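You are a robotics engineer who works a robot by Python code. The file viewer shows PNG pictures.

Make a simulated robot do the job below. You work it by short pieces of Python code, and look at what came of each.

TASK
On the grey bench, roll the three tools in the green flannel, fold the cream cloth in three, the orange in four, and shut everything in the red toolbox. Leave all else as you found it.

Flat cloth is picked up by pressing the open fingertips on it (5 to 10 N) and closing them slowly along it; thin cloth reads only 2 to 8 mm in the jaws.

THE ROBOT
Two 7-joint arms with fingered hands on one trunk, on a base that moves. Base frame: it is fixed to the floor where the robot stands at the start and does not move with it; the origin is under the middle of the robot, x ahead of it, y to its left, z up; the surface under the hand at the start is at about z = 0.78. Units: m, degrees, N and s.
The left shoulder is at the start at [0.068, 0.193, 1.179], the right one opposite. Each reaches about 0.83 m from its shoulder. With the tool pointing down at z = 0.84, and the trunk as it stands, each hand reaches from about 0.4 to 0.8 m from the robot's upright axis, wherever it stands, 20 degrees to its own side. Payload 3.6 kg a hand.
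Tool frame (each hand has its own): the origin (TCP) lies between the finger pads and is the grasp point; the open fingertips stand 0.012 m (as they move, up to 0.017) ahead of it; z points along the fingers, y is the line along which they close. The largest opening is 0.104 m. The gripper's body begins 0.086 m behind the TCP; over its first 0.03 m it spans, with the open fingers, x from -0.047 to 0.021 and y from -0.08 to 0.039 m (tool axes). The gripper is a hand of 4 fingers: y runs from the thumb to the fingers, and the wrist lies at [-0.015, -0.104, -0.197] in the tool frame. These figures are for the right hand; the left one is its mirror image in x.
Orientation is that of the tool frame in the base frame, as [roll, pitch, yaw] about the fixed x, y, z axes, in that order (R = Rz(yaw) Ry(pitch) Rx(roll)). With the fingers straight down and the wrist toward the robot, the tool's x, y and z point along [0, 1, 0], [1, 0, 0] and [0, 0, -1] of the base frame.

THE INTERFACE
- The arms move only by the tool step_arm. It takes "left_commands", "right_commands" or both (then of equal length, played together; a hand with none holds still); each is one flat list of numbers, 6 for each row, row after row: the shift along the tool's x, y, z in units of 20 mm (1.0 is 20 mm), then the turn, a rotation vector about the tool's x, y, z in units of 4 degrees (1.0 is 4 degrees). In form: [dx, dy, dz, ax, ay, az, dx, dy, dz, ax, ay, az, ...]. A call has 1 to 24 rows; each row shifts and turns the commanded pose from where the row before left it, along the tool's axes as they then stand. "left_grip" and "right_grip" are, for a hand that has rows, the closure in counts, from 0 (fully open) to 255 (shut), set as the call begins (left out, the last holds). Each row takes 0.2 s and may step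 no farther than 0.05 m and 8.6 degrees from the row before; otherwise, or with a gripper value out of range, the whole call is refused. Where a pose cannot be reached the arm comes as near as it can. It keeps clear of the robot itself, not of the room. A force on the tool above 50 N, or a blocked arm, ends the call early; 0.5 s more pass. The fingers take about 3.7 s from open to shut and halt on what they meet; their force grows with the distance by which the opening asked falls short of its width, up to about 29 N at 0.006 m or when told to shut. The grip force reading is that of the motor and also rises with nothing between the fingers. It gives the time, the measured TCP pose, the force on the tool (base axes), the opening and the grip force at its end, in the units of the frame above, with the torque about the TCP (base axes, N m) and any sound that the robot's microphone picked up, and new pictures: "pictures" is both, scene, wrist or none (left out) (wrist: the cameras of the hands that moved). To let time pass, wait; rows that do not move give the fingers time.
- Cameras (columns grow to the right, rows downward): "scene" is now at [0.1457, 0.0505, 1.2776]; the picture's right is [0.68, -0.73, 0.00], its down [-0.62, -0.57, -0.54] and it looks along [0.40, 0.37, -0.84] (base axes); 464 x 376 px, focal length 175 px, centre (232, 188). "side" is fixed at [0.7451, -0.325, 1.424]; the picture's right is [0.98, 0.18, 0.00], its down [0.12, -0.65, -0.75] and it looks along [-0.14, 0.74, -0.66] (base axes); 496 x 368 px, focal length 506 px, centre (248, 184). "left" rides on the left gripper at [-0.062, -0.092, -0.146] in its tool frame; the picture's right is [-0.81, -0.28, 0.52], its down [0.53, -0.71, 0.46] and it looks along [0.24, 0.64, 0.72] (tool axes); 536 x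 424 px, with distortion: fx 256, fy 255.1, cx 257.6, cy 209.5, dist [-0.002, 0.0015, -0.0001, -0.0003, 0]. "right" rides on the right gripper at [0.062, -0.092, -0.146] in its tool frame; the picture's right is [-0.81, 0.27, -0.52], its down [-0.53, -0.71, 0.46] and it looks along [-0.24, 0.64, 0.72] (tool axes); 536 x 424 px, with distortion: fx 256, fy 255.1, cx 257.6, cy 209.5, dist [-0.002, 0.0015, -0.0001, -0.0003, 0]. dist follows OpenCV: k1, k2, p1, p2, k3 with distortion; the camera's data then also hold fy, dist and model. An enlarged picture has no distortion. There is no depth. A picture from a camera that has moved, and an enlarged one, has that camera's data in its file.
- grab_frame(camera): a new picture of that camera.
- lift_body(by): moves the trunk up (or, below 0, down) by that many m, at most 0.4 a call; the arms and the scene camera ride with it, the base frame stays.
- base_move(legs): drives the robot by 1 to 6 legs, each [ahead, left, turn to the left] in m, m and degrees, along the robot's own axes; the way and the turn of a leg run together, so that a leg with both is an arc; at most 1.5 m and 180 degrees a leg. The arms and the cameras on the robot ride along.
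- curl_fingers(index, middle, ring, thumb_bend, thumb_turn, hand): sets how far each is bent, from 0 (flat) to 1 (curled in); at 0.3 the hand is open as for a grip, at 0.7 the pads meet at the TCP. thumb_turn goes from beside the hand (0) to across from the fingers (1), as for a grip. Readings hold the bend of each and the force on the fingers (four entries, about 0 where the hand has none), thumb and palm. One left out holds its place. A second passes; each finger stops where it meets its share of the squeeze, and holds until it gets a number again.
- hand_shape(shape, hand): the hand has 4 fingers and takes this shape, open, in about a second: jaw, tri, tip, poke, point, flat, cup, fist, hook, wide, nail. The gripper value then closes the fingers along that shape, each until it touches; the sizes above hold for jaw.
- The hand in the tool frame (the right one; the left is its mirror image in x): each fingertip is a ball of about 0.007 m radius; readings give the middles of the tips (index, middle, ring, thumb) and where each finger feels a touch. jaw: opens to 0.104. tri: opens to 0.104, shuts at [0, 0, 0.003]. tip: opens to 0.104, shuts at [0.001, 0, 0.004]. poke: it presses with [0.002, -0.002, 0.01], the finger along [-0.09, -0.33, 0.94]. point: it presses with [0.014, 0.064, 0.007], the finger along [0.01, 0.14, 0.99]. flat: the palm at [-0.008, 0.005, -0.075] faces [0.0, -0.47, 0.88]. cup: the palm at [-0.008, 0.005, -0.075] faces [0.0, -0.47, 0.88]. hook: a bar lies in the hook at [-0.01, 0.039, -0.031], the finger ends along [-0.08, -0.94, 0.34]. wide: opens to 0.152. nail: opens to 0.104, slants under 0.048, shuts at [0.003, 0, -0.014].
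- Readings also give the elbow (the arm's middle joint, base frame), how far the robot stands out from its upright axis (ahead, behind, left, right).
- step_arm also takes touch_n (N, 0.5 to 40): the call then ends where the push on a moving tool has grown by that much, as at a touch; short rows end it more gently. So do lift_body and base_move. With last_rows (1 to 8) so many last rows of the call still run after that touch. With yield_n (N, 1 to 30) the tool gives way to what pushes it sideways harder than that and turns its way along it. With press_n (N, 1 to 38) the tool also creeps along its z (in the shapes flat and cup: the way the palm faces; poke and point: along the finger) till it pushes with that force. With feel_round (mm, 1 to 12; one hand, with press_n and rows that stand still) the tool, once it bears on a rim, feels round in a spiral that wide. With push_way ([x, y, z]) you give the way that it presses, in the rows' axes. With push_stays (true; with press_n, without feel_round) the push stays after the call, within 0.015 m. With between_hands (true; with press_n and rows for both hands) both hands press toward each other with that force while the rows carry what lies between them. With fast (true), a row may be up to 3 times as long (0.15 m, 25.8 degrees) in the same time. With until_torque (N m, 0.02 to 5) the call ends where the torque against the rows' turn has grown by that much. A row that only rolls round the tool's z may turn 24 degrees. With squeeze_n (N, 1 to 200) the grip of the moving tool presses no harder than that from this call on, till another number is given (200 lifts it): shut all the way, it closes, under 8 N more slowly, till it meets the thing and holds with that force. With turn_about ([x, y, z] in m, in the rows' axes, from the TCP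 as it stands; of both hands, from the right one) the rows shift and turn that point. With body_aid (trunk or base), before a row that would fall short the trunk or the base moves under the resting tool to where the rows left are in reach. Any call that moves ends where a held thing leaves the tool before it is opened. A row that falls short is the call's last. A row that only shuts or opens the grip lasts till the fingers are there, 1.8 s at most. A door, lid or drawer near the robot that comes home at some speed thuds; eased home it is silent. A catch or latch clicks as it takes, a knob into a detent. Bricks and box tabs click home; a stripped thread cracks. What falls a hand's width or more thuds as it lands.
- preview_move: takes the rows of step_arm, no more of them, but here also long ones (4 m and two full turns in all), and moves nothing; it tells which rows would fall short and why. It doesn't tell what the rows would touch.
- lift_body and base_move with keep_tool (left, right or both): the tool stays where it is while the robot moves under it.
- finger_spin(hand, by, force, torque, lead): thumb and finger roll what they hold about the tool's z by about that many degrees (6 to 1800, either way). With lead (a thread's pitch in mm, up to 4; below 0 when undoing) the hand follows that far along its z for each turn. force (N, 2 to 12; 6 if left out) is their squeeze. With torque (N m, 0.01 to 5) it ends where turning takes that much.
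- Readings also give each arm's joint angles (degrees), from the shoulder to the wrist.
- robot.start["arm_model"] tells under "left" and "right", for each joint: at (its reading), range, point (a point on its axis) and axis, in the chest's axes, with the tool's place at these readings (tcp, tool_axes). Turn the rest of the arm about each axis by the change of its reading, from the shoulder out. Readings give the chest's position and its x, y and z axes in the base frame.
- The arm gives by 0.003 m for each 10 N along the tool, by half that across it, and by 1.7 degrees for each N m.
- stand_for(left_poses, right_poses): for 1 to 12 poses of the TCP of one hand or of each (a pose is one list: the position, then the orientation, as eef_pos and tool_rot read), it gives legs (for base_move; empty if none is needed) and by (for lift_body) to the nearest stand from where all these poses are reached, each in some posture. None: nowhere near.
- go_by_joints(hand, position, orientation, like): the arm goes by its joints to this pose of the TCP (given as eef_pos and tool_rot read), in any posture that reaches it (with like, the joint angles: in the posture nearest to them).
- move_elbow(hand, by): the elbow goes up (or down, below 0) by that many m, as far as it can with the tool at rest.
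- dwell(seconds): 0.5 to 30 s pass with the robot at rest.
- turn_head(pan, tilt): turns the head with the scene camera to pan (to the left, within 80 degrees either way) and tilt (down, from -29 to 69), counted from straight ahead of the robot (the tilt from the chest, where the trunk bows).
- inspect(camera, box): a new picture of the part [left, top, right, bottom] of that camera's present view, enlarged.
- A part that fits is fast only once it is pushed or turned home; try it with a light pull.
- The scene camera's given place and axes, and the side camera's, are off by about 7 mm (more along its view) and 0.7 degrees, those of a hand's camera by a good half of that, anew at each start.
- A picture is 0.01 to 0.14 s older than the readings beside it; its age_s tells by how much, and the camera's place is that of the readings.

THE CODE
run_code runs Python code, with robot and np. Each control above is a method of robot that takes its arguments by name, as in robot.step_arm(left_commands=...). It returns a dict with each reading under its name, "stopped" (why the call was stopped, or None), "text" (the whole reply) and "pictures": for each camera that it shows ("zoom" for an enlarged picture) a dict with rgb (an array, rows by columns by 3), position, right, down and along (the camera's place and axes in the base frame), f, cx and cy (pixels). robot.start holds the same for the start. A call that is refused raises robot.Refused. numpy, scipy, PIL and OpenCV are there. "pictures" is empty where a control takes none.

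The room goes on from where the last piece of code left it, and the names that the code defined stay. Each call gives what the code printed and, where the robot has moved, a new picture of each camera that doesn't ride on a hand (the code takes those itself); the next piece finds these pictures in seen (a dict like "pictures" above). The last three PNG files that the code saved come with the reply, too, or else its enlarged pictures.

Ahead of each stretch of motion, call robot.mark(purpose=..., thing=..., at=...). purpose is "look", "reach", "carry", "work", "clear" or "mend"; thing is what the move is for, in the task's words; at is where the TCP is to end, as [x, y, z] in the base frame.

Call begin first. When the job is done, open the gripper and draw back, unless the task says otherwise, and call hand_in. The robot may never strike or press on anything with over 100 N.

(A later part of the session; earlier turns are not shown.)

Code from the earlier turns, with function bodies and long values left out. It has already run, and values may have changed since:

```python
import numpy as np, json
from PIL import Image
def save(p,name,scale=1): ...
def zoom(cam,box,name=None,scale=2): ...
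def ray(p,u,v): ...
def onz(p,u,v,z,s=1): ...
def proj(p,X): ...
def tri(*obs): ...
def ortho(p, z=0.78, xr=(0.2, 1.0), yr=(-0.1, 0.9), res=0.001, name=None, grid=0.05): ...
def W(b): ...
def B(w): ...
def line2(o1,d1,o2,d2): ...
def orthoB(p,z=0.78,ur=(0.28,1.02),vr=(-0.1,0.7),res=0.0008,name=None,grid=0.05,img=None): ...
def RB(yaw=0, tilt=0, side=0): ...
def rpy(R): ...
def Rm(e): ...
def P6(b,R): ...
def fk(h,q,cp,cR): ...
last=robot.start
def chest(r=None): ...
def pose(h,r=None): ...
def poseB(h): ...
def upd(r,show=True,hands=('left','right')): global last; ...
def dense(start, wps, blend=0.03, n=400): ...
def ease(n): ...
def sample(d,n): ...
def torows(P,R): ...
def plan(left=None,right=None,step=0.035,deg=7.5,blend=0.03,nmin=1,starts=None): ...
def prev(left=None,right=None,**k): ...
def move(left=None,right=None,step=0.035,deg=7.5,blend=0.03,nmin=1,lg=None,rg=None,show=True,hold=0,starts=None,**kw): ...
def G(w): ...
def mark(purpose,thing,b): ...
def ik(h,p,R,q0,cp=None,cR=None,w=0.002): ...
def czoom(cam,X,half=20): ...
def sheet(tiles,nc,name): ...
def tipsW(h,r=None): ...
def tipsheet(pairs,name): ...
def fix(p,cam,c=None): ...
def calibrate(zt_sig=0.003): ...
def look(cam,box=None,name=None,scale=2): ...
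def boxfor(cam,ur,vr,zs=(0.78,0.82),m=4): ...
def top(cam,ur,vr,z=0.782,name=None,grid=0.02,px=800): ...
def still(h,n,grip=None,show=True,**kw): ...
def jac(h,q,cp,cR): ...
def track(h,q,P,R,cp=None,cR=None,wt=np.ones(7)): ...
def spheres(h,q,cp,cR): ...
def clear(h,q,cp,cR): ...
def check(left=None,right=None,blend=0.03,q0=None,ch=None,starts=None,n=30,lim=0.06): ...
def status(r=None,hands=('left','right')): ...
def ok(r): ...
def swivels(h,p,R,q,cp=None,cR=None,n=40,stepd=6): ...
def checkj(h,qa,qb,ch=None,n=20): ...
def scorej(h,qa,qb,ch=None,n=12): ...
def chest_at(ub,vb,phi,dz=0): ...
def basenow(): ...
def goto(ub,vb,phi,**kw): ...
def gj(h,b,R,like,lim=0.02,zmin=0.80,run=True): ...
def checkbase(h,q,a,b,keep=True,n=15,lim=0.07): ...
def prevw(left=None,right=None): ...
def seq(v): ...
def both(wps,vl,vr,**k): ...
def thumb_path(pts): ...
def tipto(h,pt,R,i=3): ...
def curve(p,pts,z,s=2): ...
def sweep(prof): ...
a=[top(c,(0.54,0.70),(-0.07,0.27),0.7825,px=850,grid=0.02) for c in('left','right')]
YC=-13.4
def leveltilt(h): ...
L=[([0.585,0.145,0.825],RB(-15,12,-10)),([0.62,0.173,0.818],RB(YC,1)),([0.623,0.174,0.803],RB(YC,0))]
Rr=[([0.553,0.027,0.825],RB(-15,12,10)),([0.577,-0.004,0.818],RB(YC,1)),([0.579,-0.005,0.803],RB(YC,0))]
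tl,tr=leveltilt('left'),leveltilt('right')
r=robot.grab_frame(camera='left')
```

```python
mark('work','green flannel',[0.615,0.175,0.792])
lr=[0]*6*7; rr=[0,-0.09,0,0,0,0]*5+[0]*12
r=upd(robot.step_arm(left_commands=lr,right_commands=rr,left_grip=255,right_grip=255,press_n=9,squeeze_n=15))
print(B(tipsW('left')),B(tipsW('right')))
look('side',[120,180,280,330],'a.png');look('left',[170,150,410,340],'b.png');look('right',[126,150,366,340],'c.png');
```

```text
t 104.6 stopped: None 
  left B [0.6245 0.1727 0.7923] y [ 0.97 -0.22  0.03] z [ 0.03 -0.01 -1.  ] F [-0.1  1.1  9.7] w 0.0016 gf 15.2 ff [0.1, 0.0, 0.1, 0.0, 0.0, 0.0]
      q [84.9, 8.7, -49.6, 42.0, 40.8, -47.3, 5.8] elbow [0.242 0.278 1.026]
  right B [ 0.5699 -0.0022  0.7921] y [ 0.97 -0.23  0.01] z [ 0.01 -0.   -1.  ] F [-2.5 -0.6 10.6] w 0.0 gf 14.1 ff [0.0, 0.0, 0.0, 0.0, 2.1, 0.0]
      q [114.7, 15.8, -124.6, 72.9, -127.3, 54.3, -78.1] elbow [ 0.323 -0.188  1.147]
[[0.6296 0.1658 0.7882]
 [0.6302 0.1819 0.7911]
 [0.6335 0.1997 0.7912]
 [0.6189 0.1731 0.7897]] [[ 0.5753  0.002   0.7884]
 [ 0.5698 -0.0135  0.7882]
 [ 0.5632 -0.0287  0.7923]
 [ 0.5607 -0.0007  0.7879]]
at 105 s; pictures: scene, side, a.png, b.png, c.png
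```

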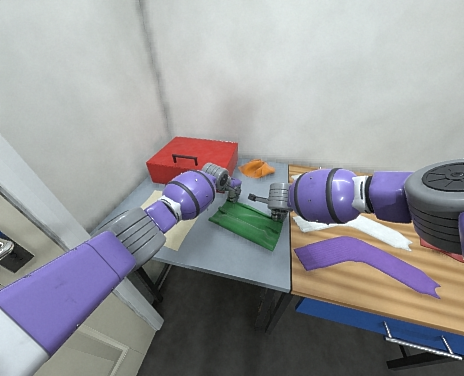

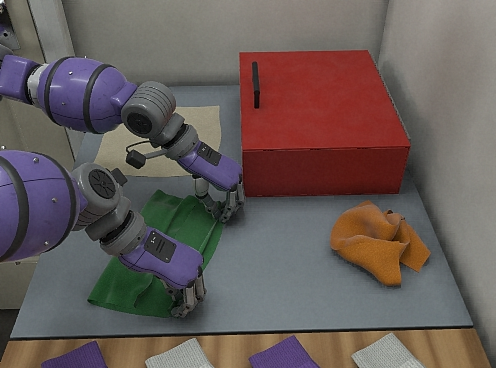

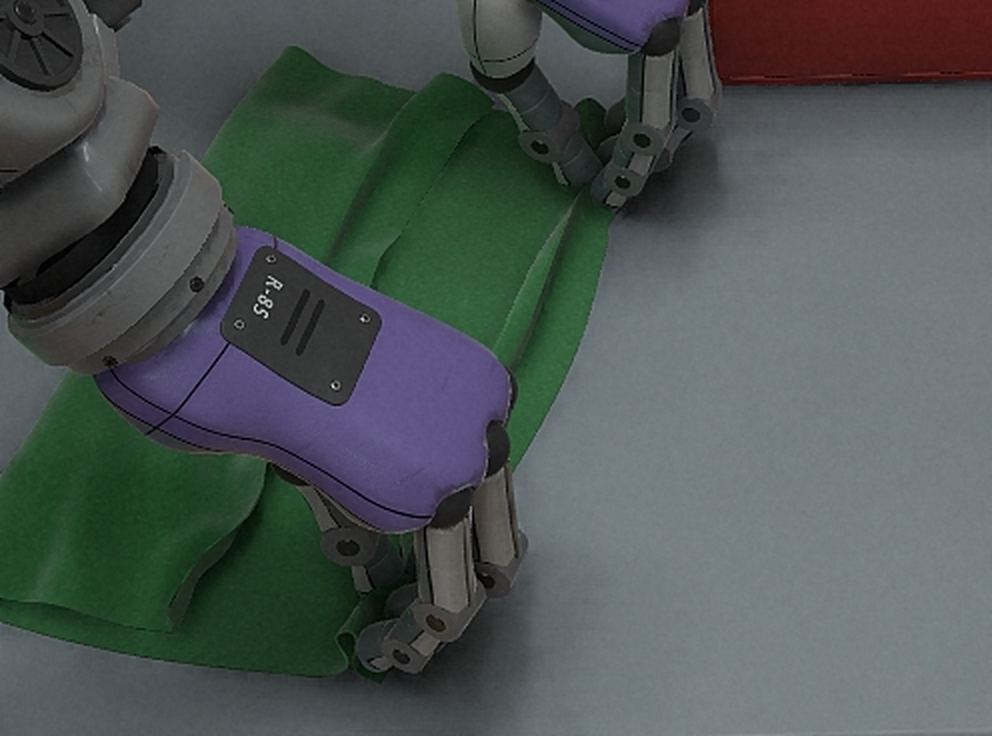

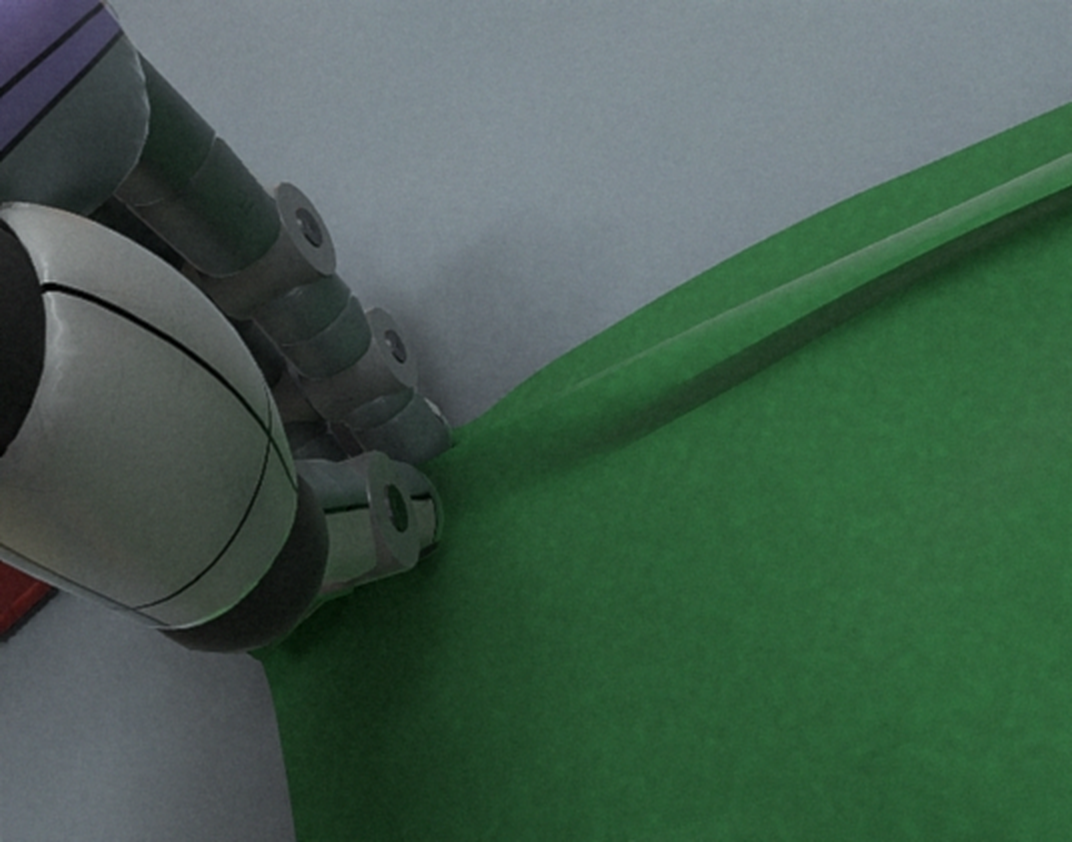

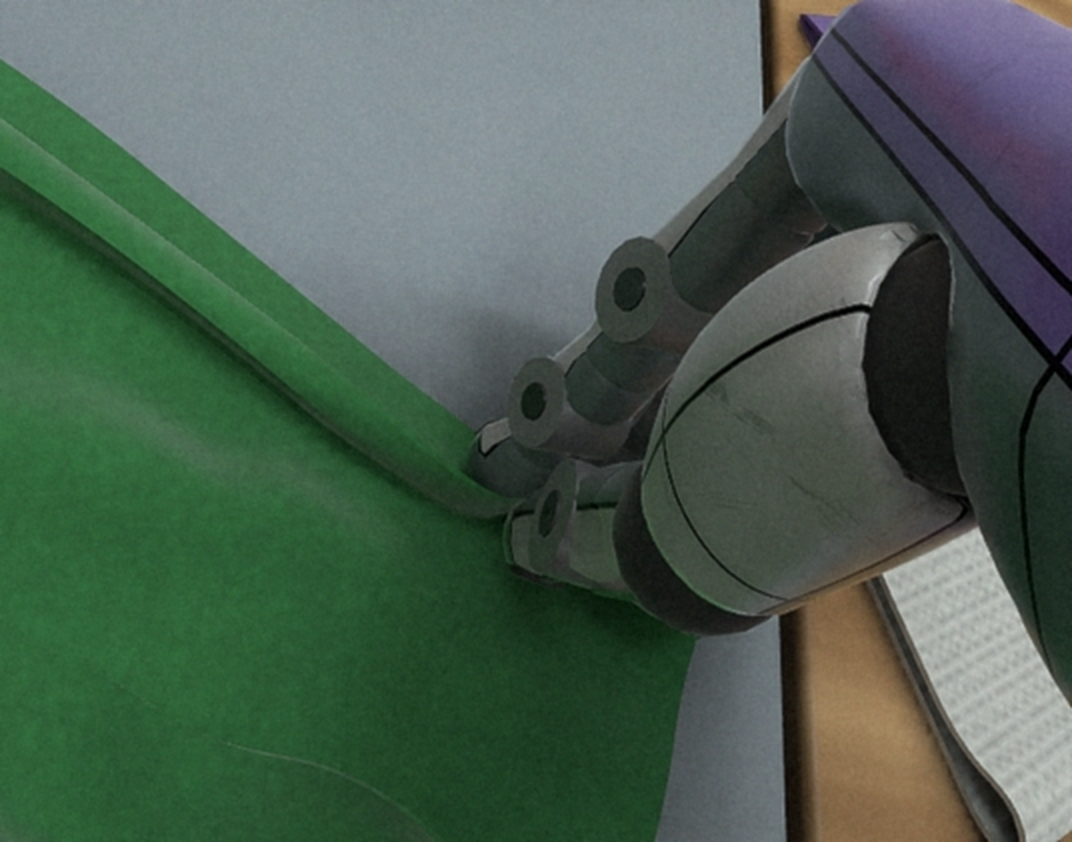

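```python
fw=np.array([np.cos(np.radians(YC)),np.sin(np.radians(YC)),0])
oL=poseB('left')[0]-fw*0.094; oR=poseB('right')[0]-fw*0.085; oL[2]=oR[2]=0.787; print(oL,oR)
prof=[(0.076,0.036,2),(0.05,0.069,5),(0.01,0.084,10),(-0.03,0.079,15),(-0.06,0.055,20),(-0.076,0.03,22),(-0.08,0.02,22)]
L=[(oL+fw*s+[0,0,h],RB(YC,t)) for s,h,t in prof]; Rr=[(oR+fw*s+[0,0,h],RB(YC,t)) for s,h,t in prof]
check(left=L,right=Rr); prevw(L,Rr)
mark('work','green flannel',L[-1][0])
r=move(left=L,right=Rr,step=0.014,blend=0.012)
look('side',[50,170,210,330],'a.png');look('left',[190,90,536,364],'b.png');look('right',[0,90,346,364],'c.png');
```

```text
[0.533  0.1945 0.787 ] [0.4872 0.0175 0.787 ]
left end q [ 46.  41. -41. 109.  12. -42.  37.] elbow [0.05  0.426 0.95 ] margins [ 85.  32.  97.  34. 123.  54. 135.] {'lever': (0.003, 'upper', 25), 'box': (0.015, 'knuck', 0)}
right end q [ 113.    8. -133.  111. -153.   98.  -36.] elbow [ 0.321 -0.146  1.136] margins [45. 31. 14. 31. 11. 17. 94.] {}
['every row is in reach']
21 rows
t 110.0 stopped: None 
  left B [0.4543 0.2139 0.8017] y [ 0.9  -0.22  0.37] z [ 0.36 -0.08 -0.93] F [-0.8 -2.9  0.6] w 0.0004 gf 14.9 ff [0.0, 0.0, 0.0, 0.0, 0.1, 0.0]
      q [45.1, 41.1, -40.4, 108.9, 12.4, -41.8, 36.0] elbow [0.05  0.425 0.949]
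  right B [0.4096 0.0356 0.8009] y [ 0.9  -0.21  0.38] z [ 0.37 -0.09 -0.93] F [1.1 2.8 0.6] w 0.0 gf 14.9 ff [0.0, 0.1, 0.0, 0.0, 0.0, 0.0]
      q [111.8, 7.7, -132.2, 109.9, -154.1, 98.3, -37.1] elbow [ 0.322 -0.147  1.128]
at 110 s; pictures: scene, side, a.png, b.png, c.png
```

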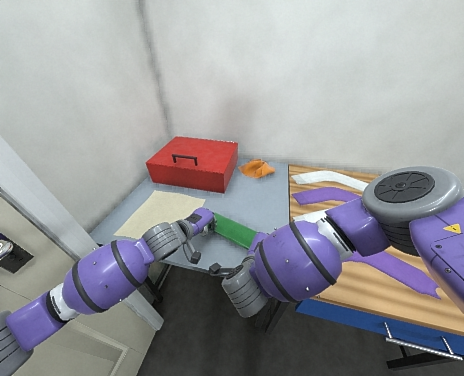

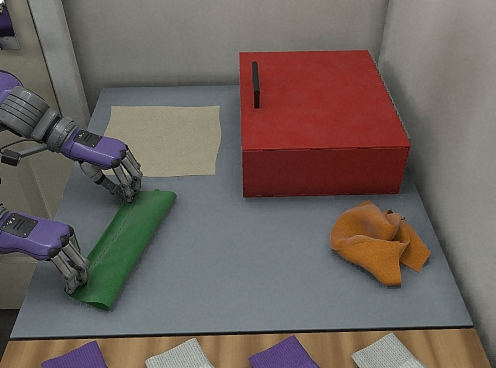

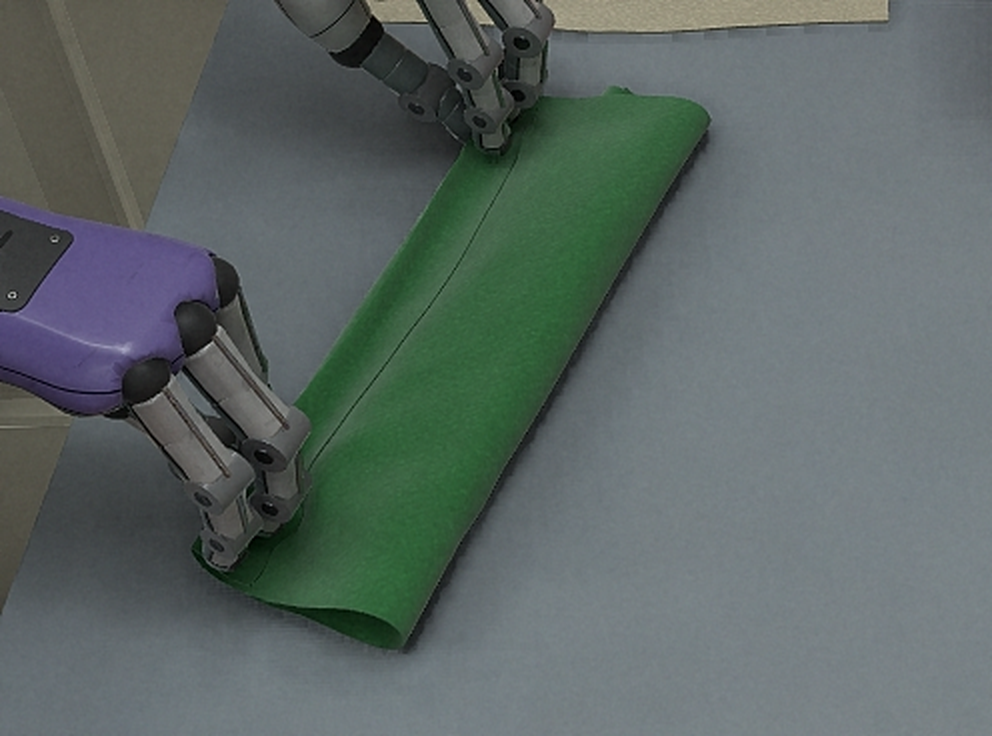

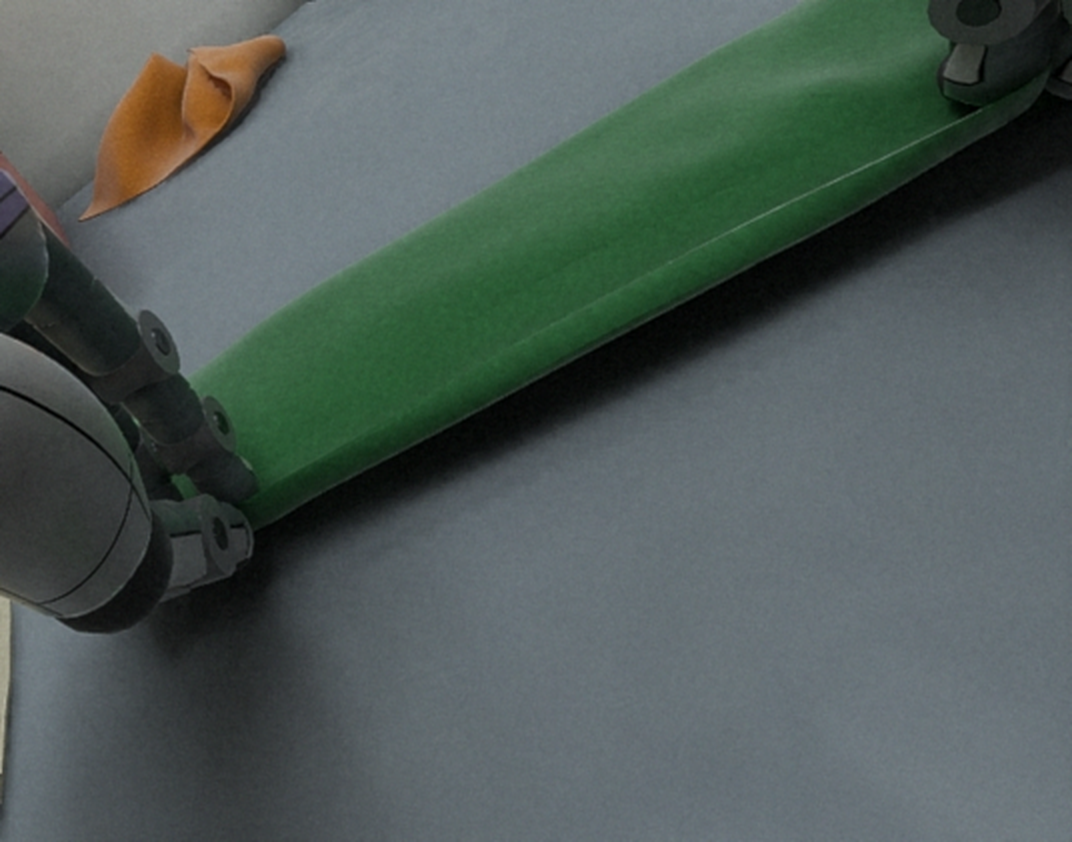

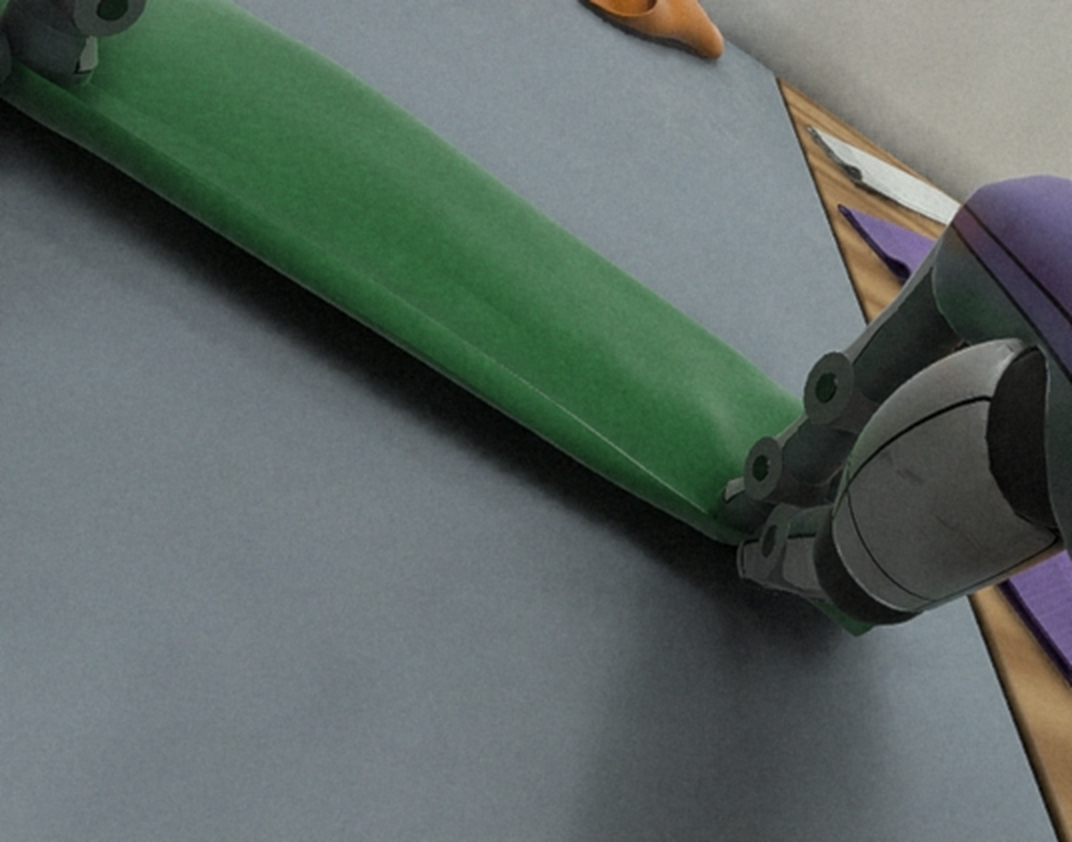

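```python
top('side',(0.36,0.62),(-0.06,0.28),0.79,'a.png',px=900)
look('side',[55,275,135,320],'b.png')
print(clear('left',last['left_joint angles'],*chest()))
```

```text
{'door': (0.063, 'upper'), 'frame': (0.13, 'fore'), 'lever': (0.007, 'upper'), 'wallL': (0.171, 'upper'), 'wallB': (0.526, 'knuck'), 'box': (0.191, 'knuck'), 'table': (0.056, 'thumbbase')}
at 110 s; pictures: a.png, b.png
```

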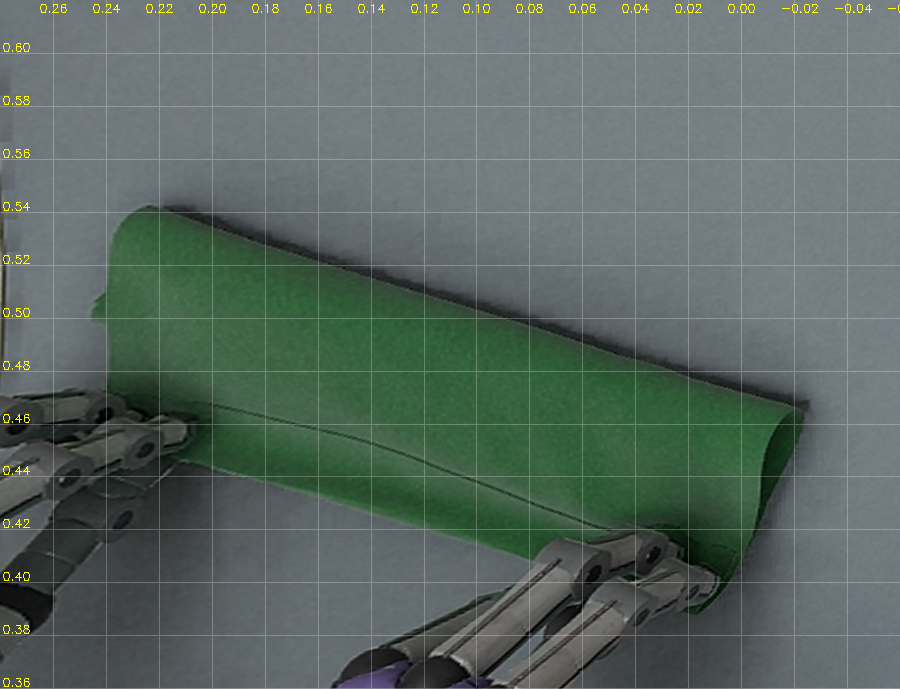

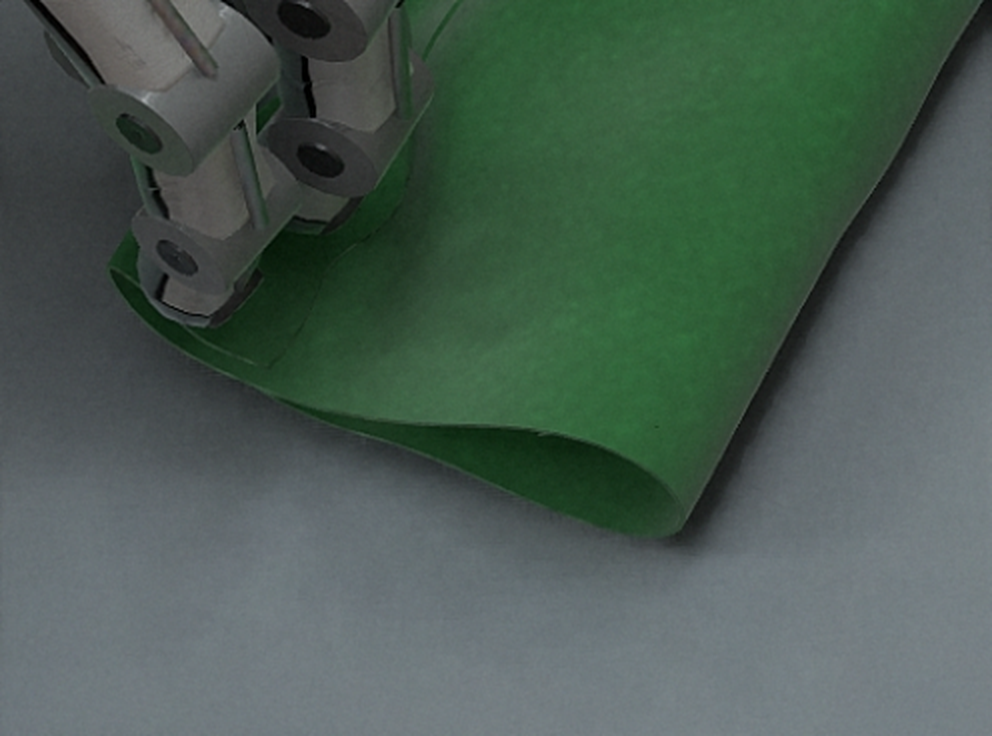

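```python
mark('clear','green flannel',[0.454,0.214,0.802])
r=upd(robot.move_elbow(hand='left',by=-0.05),hands=('left',)); print(clear('left',last['left_joint angles'],*chest()))
ok(still('both',1,G(0.022)))
print(B(tipsW('left')),B(tipsW('right')))
look('side',[50,170,210,330],'a.png');look('left',[190,90,536,364],'b.png');look('right',[0,90,346,364],'c.png');
```

```text
t 111.1 stopped: None 
  left B [0.4541 0.214  0.8023] y [ 0.9  -0.22  0.36] z [ 0.35 -0.09 -0.93] F [-1.3 -3.2  0.3] w 0.0004 gf 14.6 ff [0.0, 0.0, 0.1, 0.1, 0.0, 0.0]
      q [35.2, 27.5, -21.9, 109.0, 18.9, -46.5, 12.0] elbow [0.024 0.365 0.902]
{'door': (0.122, 'upper'), 'frame': (0.172, 'fore'), 'lever': (0.081, 'upper'), 'wallL': (0.23, 'upper'), 'wallB': (0.526, 'knuck'), 'box': (0.191, 'knuck'), 'table': (0.057, 'thumbbase')}
t 112.2 stopped: None 
  left B [0.4544 0.2145 0.8021] y [ 0.9  -0.22  0.36] z [ 0.35 -0.09 -0.93] F [-0.4 -0.1  0.4] w 0.0218 gf 0.1 ff [0.0, 0.1, 0.0, 0.0, 0.1, 0.0]
      q [35.3, 27.6, -22.0, 108.9, 18.7, -46.4, 12.2] elbow [0.025 0.366 0.902]
  right B [0.4095 0.0347 0.8012] y [ 0.9  -0.21  0.38] z [ 0.37 -0.09 -0.93] F [0.3 0.5 0. ] w 0.023 gf 0.0 ff [0.1, 0.0, 0.1, 0.0, 0.0, 0.0]
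      q [111.9, 8.0, -132.2, 110.2, -154.2, 98.2, -37.1] elbow [ 0.322 -0.148  1.128]
[[0.4708 0.2041 0.8055]
 [0.4746 0.2208 0.8049]
 [0.4786 0.2368 0.8087]
 [0.4385 0.2189 0.7917]] [[0.4294 0.0362 0.8033]
 [0.4249 0.0201 0.8042]
 [0.4192 0.0042 0.8078]
 [0.394  0.0386 0.7914]]
at 112 s; pictures: scene, side, a.png, b.png, c.png
```

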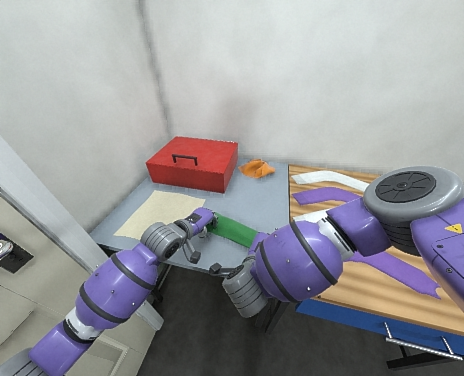

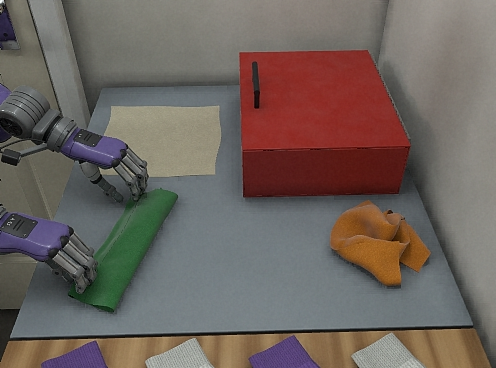

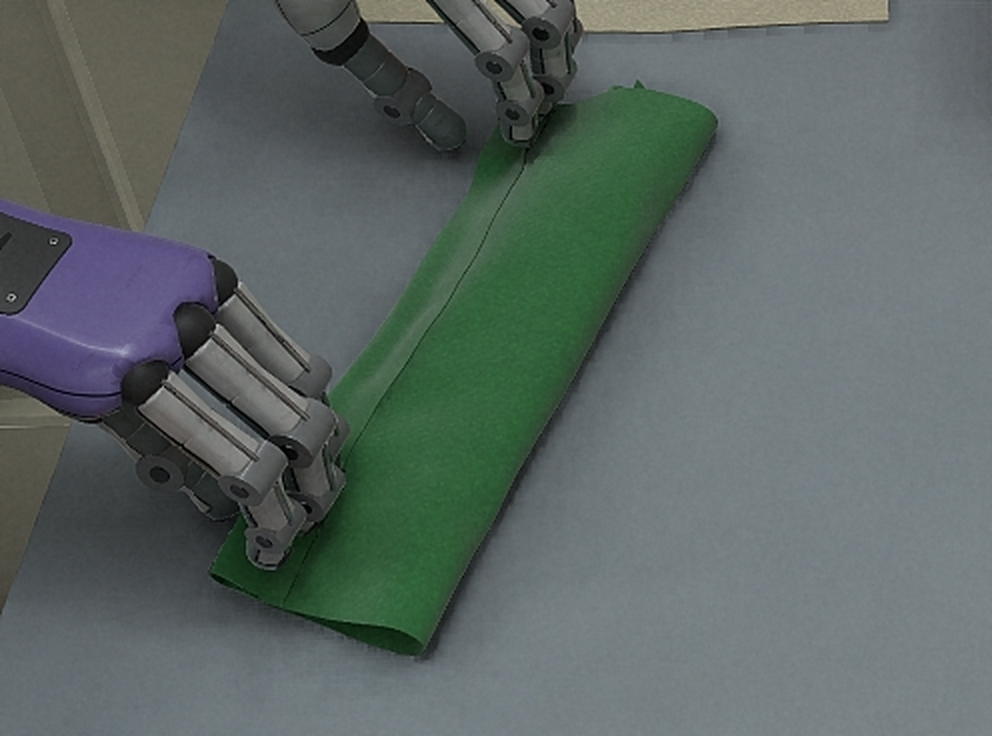

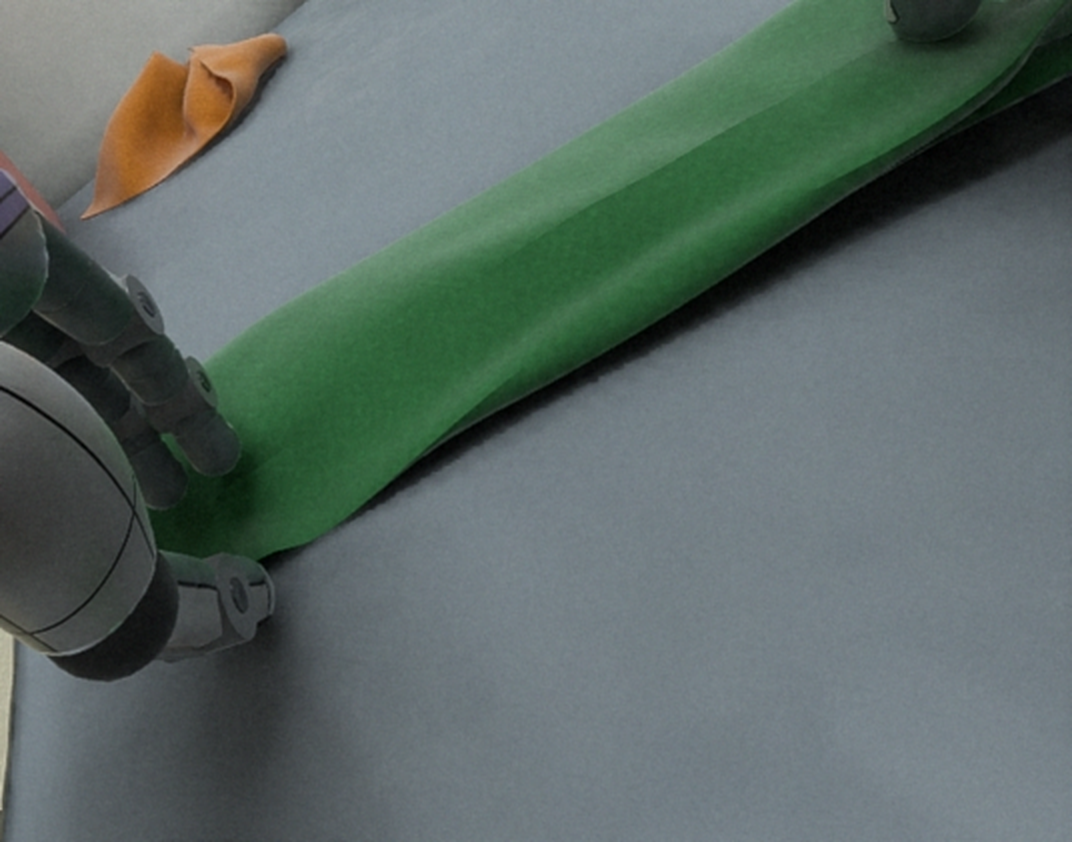

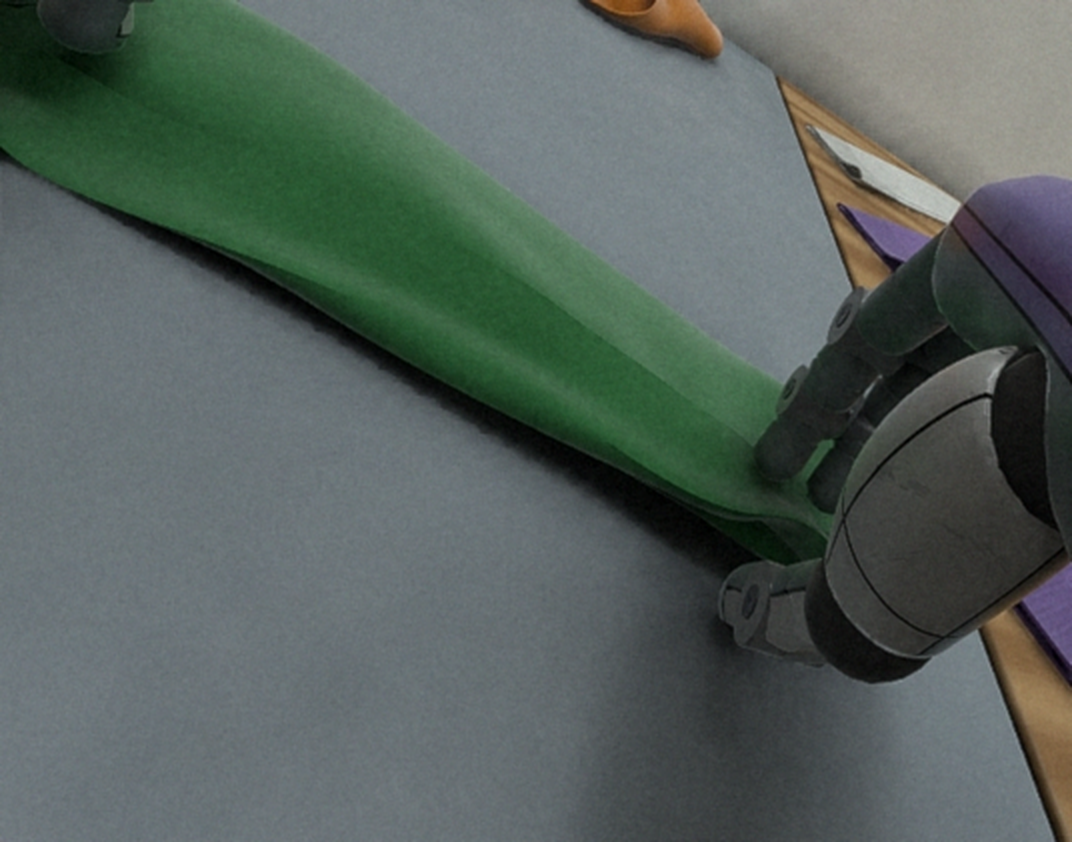

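```python
a=[top(c,(0.38,0.56),(-0.04,0.27),0.79,px=930,grid=0.01) for c in('side','left','right')]
Image.fromarray(np.vstack(a)).save('a.png')
look('side',[58,275,128,322],'b.png');look('right',[150,220,290,330],'c.png');
```

```text
at 112 s; pictures: a.png, b.png, c.png
```

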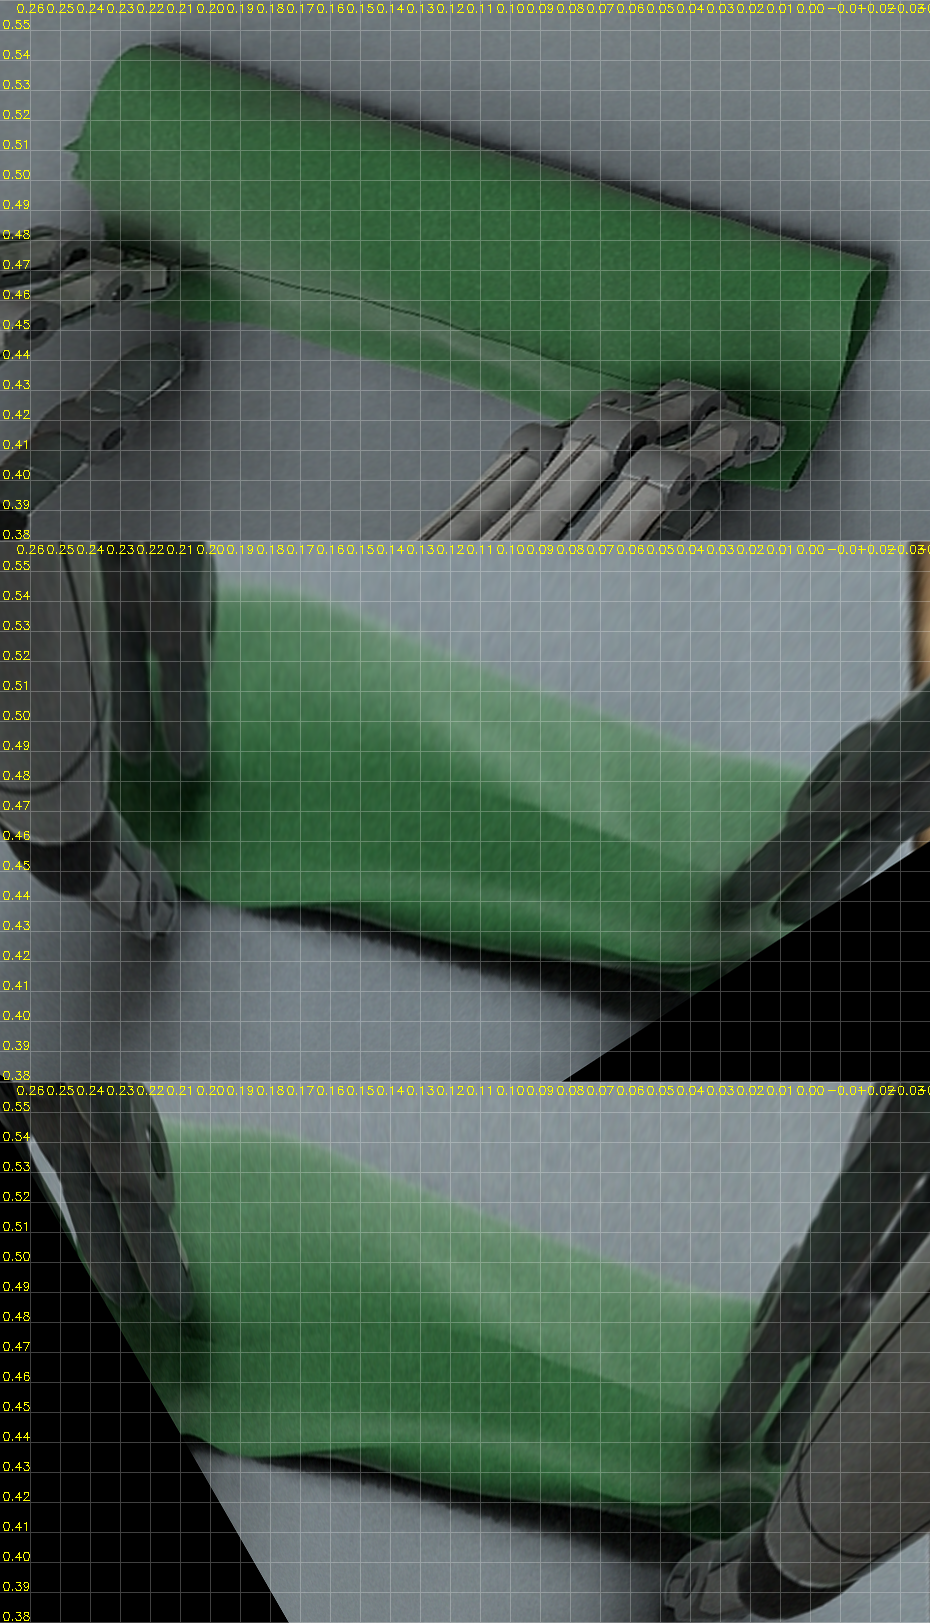

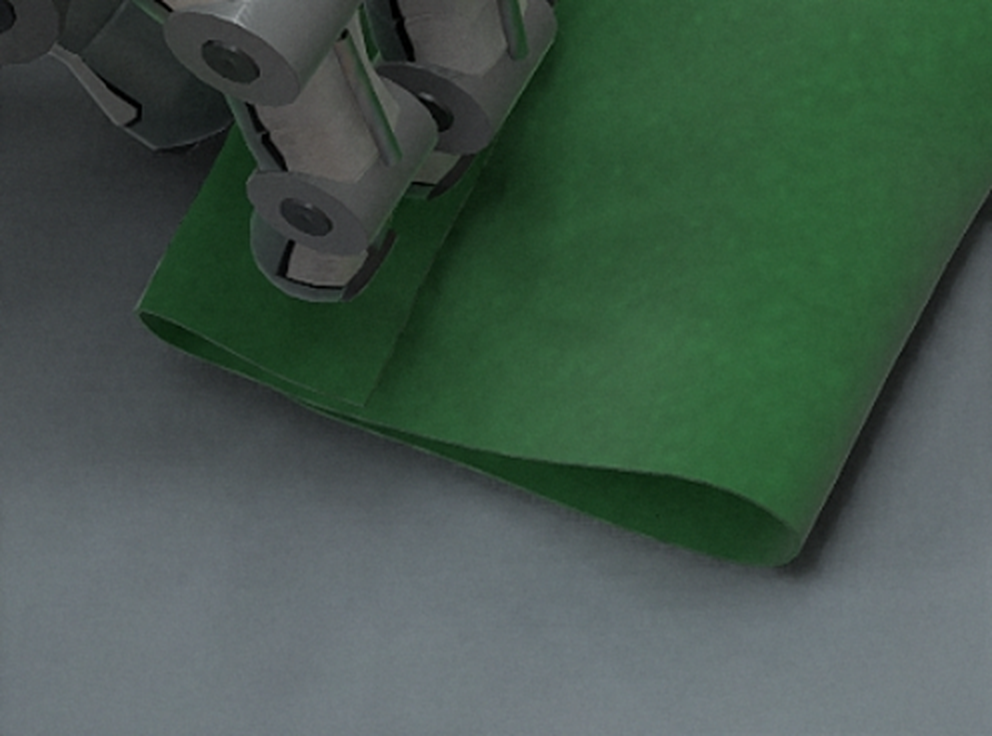

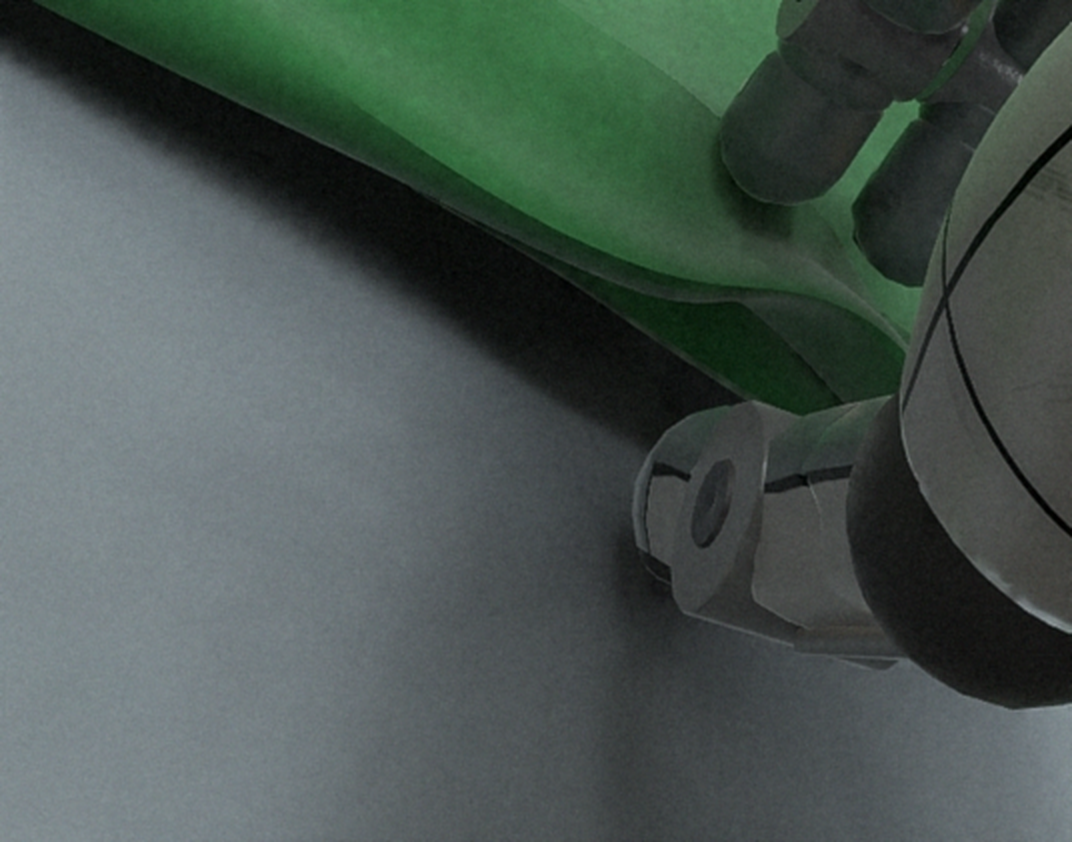

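```python
pS=look('side',[50,170,210,330]); pL=look('left',[190,90,536,364]); pR=look('right',[0,90,346,364])
def fcv(c,v):
    o=np.argsort(c[:,1]); return round(float(np.interp(v,c[o,1],c[o,0],left=np.nan,right=np.nan)),4)
for z in (0.795,0.80,0.805,0.81):
    cs=curve(pS,[(525,165),(495,220),(465,275),(430,328),(385,397),(345,460)],z); cl=curve(pL,[(520,238),(640,178),(740,118),(870,45)],z); cr=curve(pR,[(100,85),(250,165),(500,275),(620,350),(745,440)],z)
    print(z,[ (v,fcv(cs,v),fcv(cl,v),fcv(cr,v)) for v in (0.16,0.12,0.09,0.07)])
for z in (0.785,0.79,0.795):
    cs=curve(pS,[(470,195),(430,255),(385,325),(335,385)],z); cl=curve(pL,[(400,478),(560,375),(750,262),(900,158)],z)
    print('crest',z,[ (v,fcv(cs,v),fcv(cl,v)) for v in (0.16,0.12,0.09)])
```

```text
0.795 [(0.16, 0.4654, nan, 0.4617), (0.12, 0.4548, nan, 0.464), (0.09, 0.4454, 0.463, 0.4591), (0.07, 0.4393, 0.4564, 0.4531)]
0.8 [(0.16, 0.4682, nan, 0.4537), (0.12, 0.4579, nan, 0.456), (0.09, 0.4486, 0.4536, 0.4508), (0.07, 0.4424, 0.4479, 0.4445)]
0.805 [(0.16, 0.4709, nan, 0.4457), (0.12, 0.4611, nan, 0.4479), (0.09, 0.4517, 0.4451, 0.4425), (0.07, 0.4455, 0.4392, 0.4359)]
0.81 [(0.16, 0.4737, nan, 0.4376), (0.12, 0.4643, 0.4493, 0.4399), (0.09, 0.4548, 0.4367, 0.4343), (0.07, 0.4486, 0.4303, 0.4274)]
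crest 0.785 [(0.16, 0.4427, 0.4407), (0.12, 0.4309, 0.4335), (0.09, nan, 0.4272)]
crest 0.79 [(0.16, 0.4459, 0.4348), (0.12, 0.4343, 0.4275), (0.09, 0.4218, 0.4216)]
crest 0.795 [(0.16, 0.4491, 0.4289), (0.12, 0.4374, 0.4214), (0.09, 0.4256, 0.4161)]
at 112 s; pictures: 405_zoom.png, 406_zoom.png, 407_zoom.png
```

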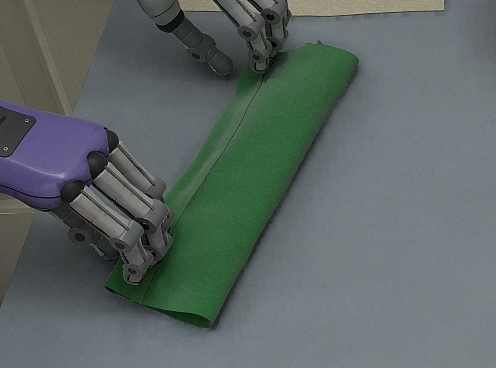

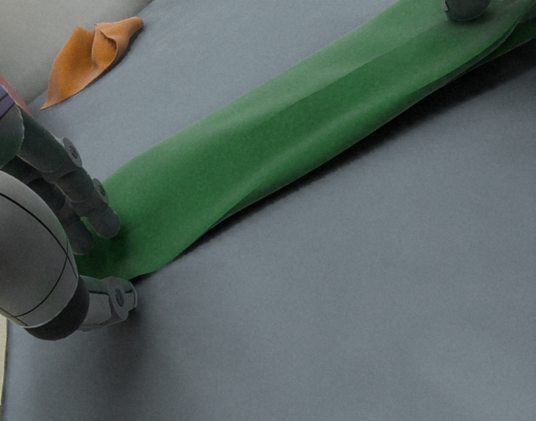

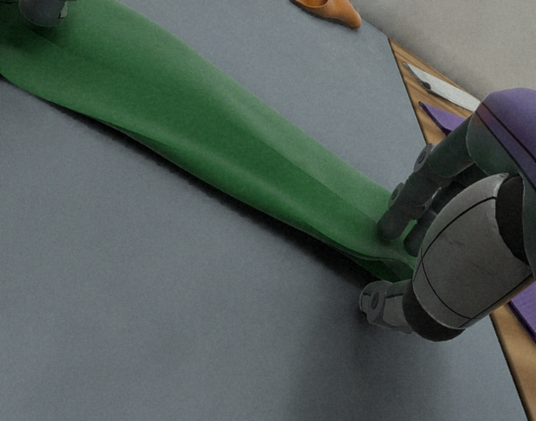

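```python
def safe(left=None,right=None,lim=0.012,skip=('table',),**k):
    cp,cR=chest()
    for h,w in(('left',left),('right',right)):
        if w is None: continue
        q=last[h+'_joint angles']; P,R=sample(dense(fk(h,q,cp,cR)[:2],w,k.get('blend',0.03)),24); Q=track(h,q,P,R,cp,cR)
        for i,qq in enumerate(Q):
            for o,v in clear(h,qq,cp,cR).items():
                assert o in skip or v[0]>lim,(h,o,v,i)
    return ok(move(left=left,right=right,**k))
YC=-16; fw=np.array([np.cos(np.radians(YC)),np.sin(np.radians(YC)),0])
RL=RB(YC,-6,-17); RR=RB(YC,-6,17)
eL=np.array([0.464,0.155,0]); eR=np.array([0.443,0.07,0])
pl_=[(-0.010,0.806),(0.004,0.802),(0.014,0.797),(0.026,0.7925),(0.036,0.791),(0.058,0.791)]
pr_=[(-0.010,0.809),(0.004,0.807),(0.014,0.802),(0.026,0.794),(0.036,0.791),(0.058,0.791)]
L0=[tipto('left',[0.474,0.195,0.824],RB(YC,12,-4),0),tipto('left',eL+fw*0.012+[0,0,0.826],RL,0),tipto('left',eL+fw*0.01+[0,0,0.806],RL,0)]
R0_=[tipto('right',[0.434,0.04,0.824],RB(YC,12,4),0),tipto('right',eR+fw*0.012+[0,0,0.828],RR,0),tipto('right',eR+fw*0.01+[0,0,0.809],RR,0)]
L1=[tipto('left',eL-fw*s+[0,0,z],RL,0) for s,z in pl_[1:]]; R1=[tipto('right',eR-fw*s+[0,0,z],RR,0) for s,z in pr_[1:]]
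check(left=L0+L1,right=R0_+R1,blend=0.005); prevw(L0+L1,R0_+R1)
mark('work','green flannel',L1[-1][0])
safe(left=L0,right=R0_,step=0.015,blend=0.008)
safe(left=L1[:3],right=R1[:3],step=0.008,blend=0.003)
look('side',[50,170,210,330],'a.png');look('left',[150,130,536,424],'b.png');look('right',[0,130,386,424],'c.png');
```

```text
left end q [ 45.  29. -24. 106.  44. -75.  15.] elbow [0.069 0.376 0.92 ] margins [101.  45. 120.  35. 120.  37. 157.] {'table': (0.053, 'knuck', 26)}
right end q [ 110.   20. -120.  115. -147.   74.  -37.] elbow [ 0.317 -0.212  1.126] margins [ 53.  31.  15.  29.  10.  17. 125.] {'table': (0.054, 'knuck', 27)}
['every row is in reach']
7 rows
t 114.1 stopped: None 
  left B [0.4596 0.1638 0.8138] y [ 0.96 -0.27 -0.1 ] z [-0.17 -0.25 -0.95] F [ 1.4 -0.2  7.8] w 0.0222 gf 0.0 ff [0.0, 0.2, 1.9, 0.0, 0.1, 0.0]
      q [57.5, 22.0, -27.3, 92.6, 43.5, -75.9, 12.9] elbow [0.132 0.346 0.935]
  right B [0.4331 0.0652 0.8141] y [ 0.96 -0.28 -0.1 ] z [-0.01  0.31 -0.95] F [ 0.1 -0.1  0. ] w 0.023 gf 0.0 ff [0.0, 0.0, 0.1, 0.1, 0.0, 0.1]
      q [115.5, 23.8, -120.2, 107.3, -141.1, 64.1, -45.9] elbow [ 0.317 -0.23   1.152]
8 rows
t 116.3 stopped: None 
  left B [0.4244 0.1735 0.7984] y [ 0.96 -0.27 -0.09] z [-0.17 -0.25 -0.95] F [ 2.1 -0.2 11.6] w 0.023 gf 0.2 ff [0.1, 4.3, 4.4, 0.0, 0.1, 0.0]
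      q [50.7, 25.6, -25.9, 99.5, 43.8, -74.7, 13.8] elbow [0.097 0.362 0.923]
  right B [0.4014 0.0757 0.8071] y [ 0.96 -0.28 -0.09] z [ 0.    0.31 -0.95] F [ 2.8 -1.3 16. ] w 0.023 gf 0.1 ff [0.0, 0.0, 0.1, 0.1, 0.0, 0.0]
      q [113.1, 22.3, -120.1, 111.8, -145.5, 69.5, -40.4] elbow [ 0.317 -0.223  1.139]
at 116 s; pictures: scene, side, a.png, b.png, c.png
```

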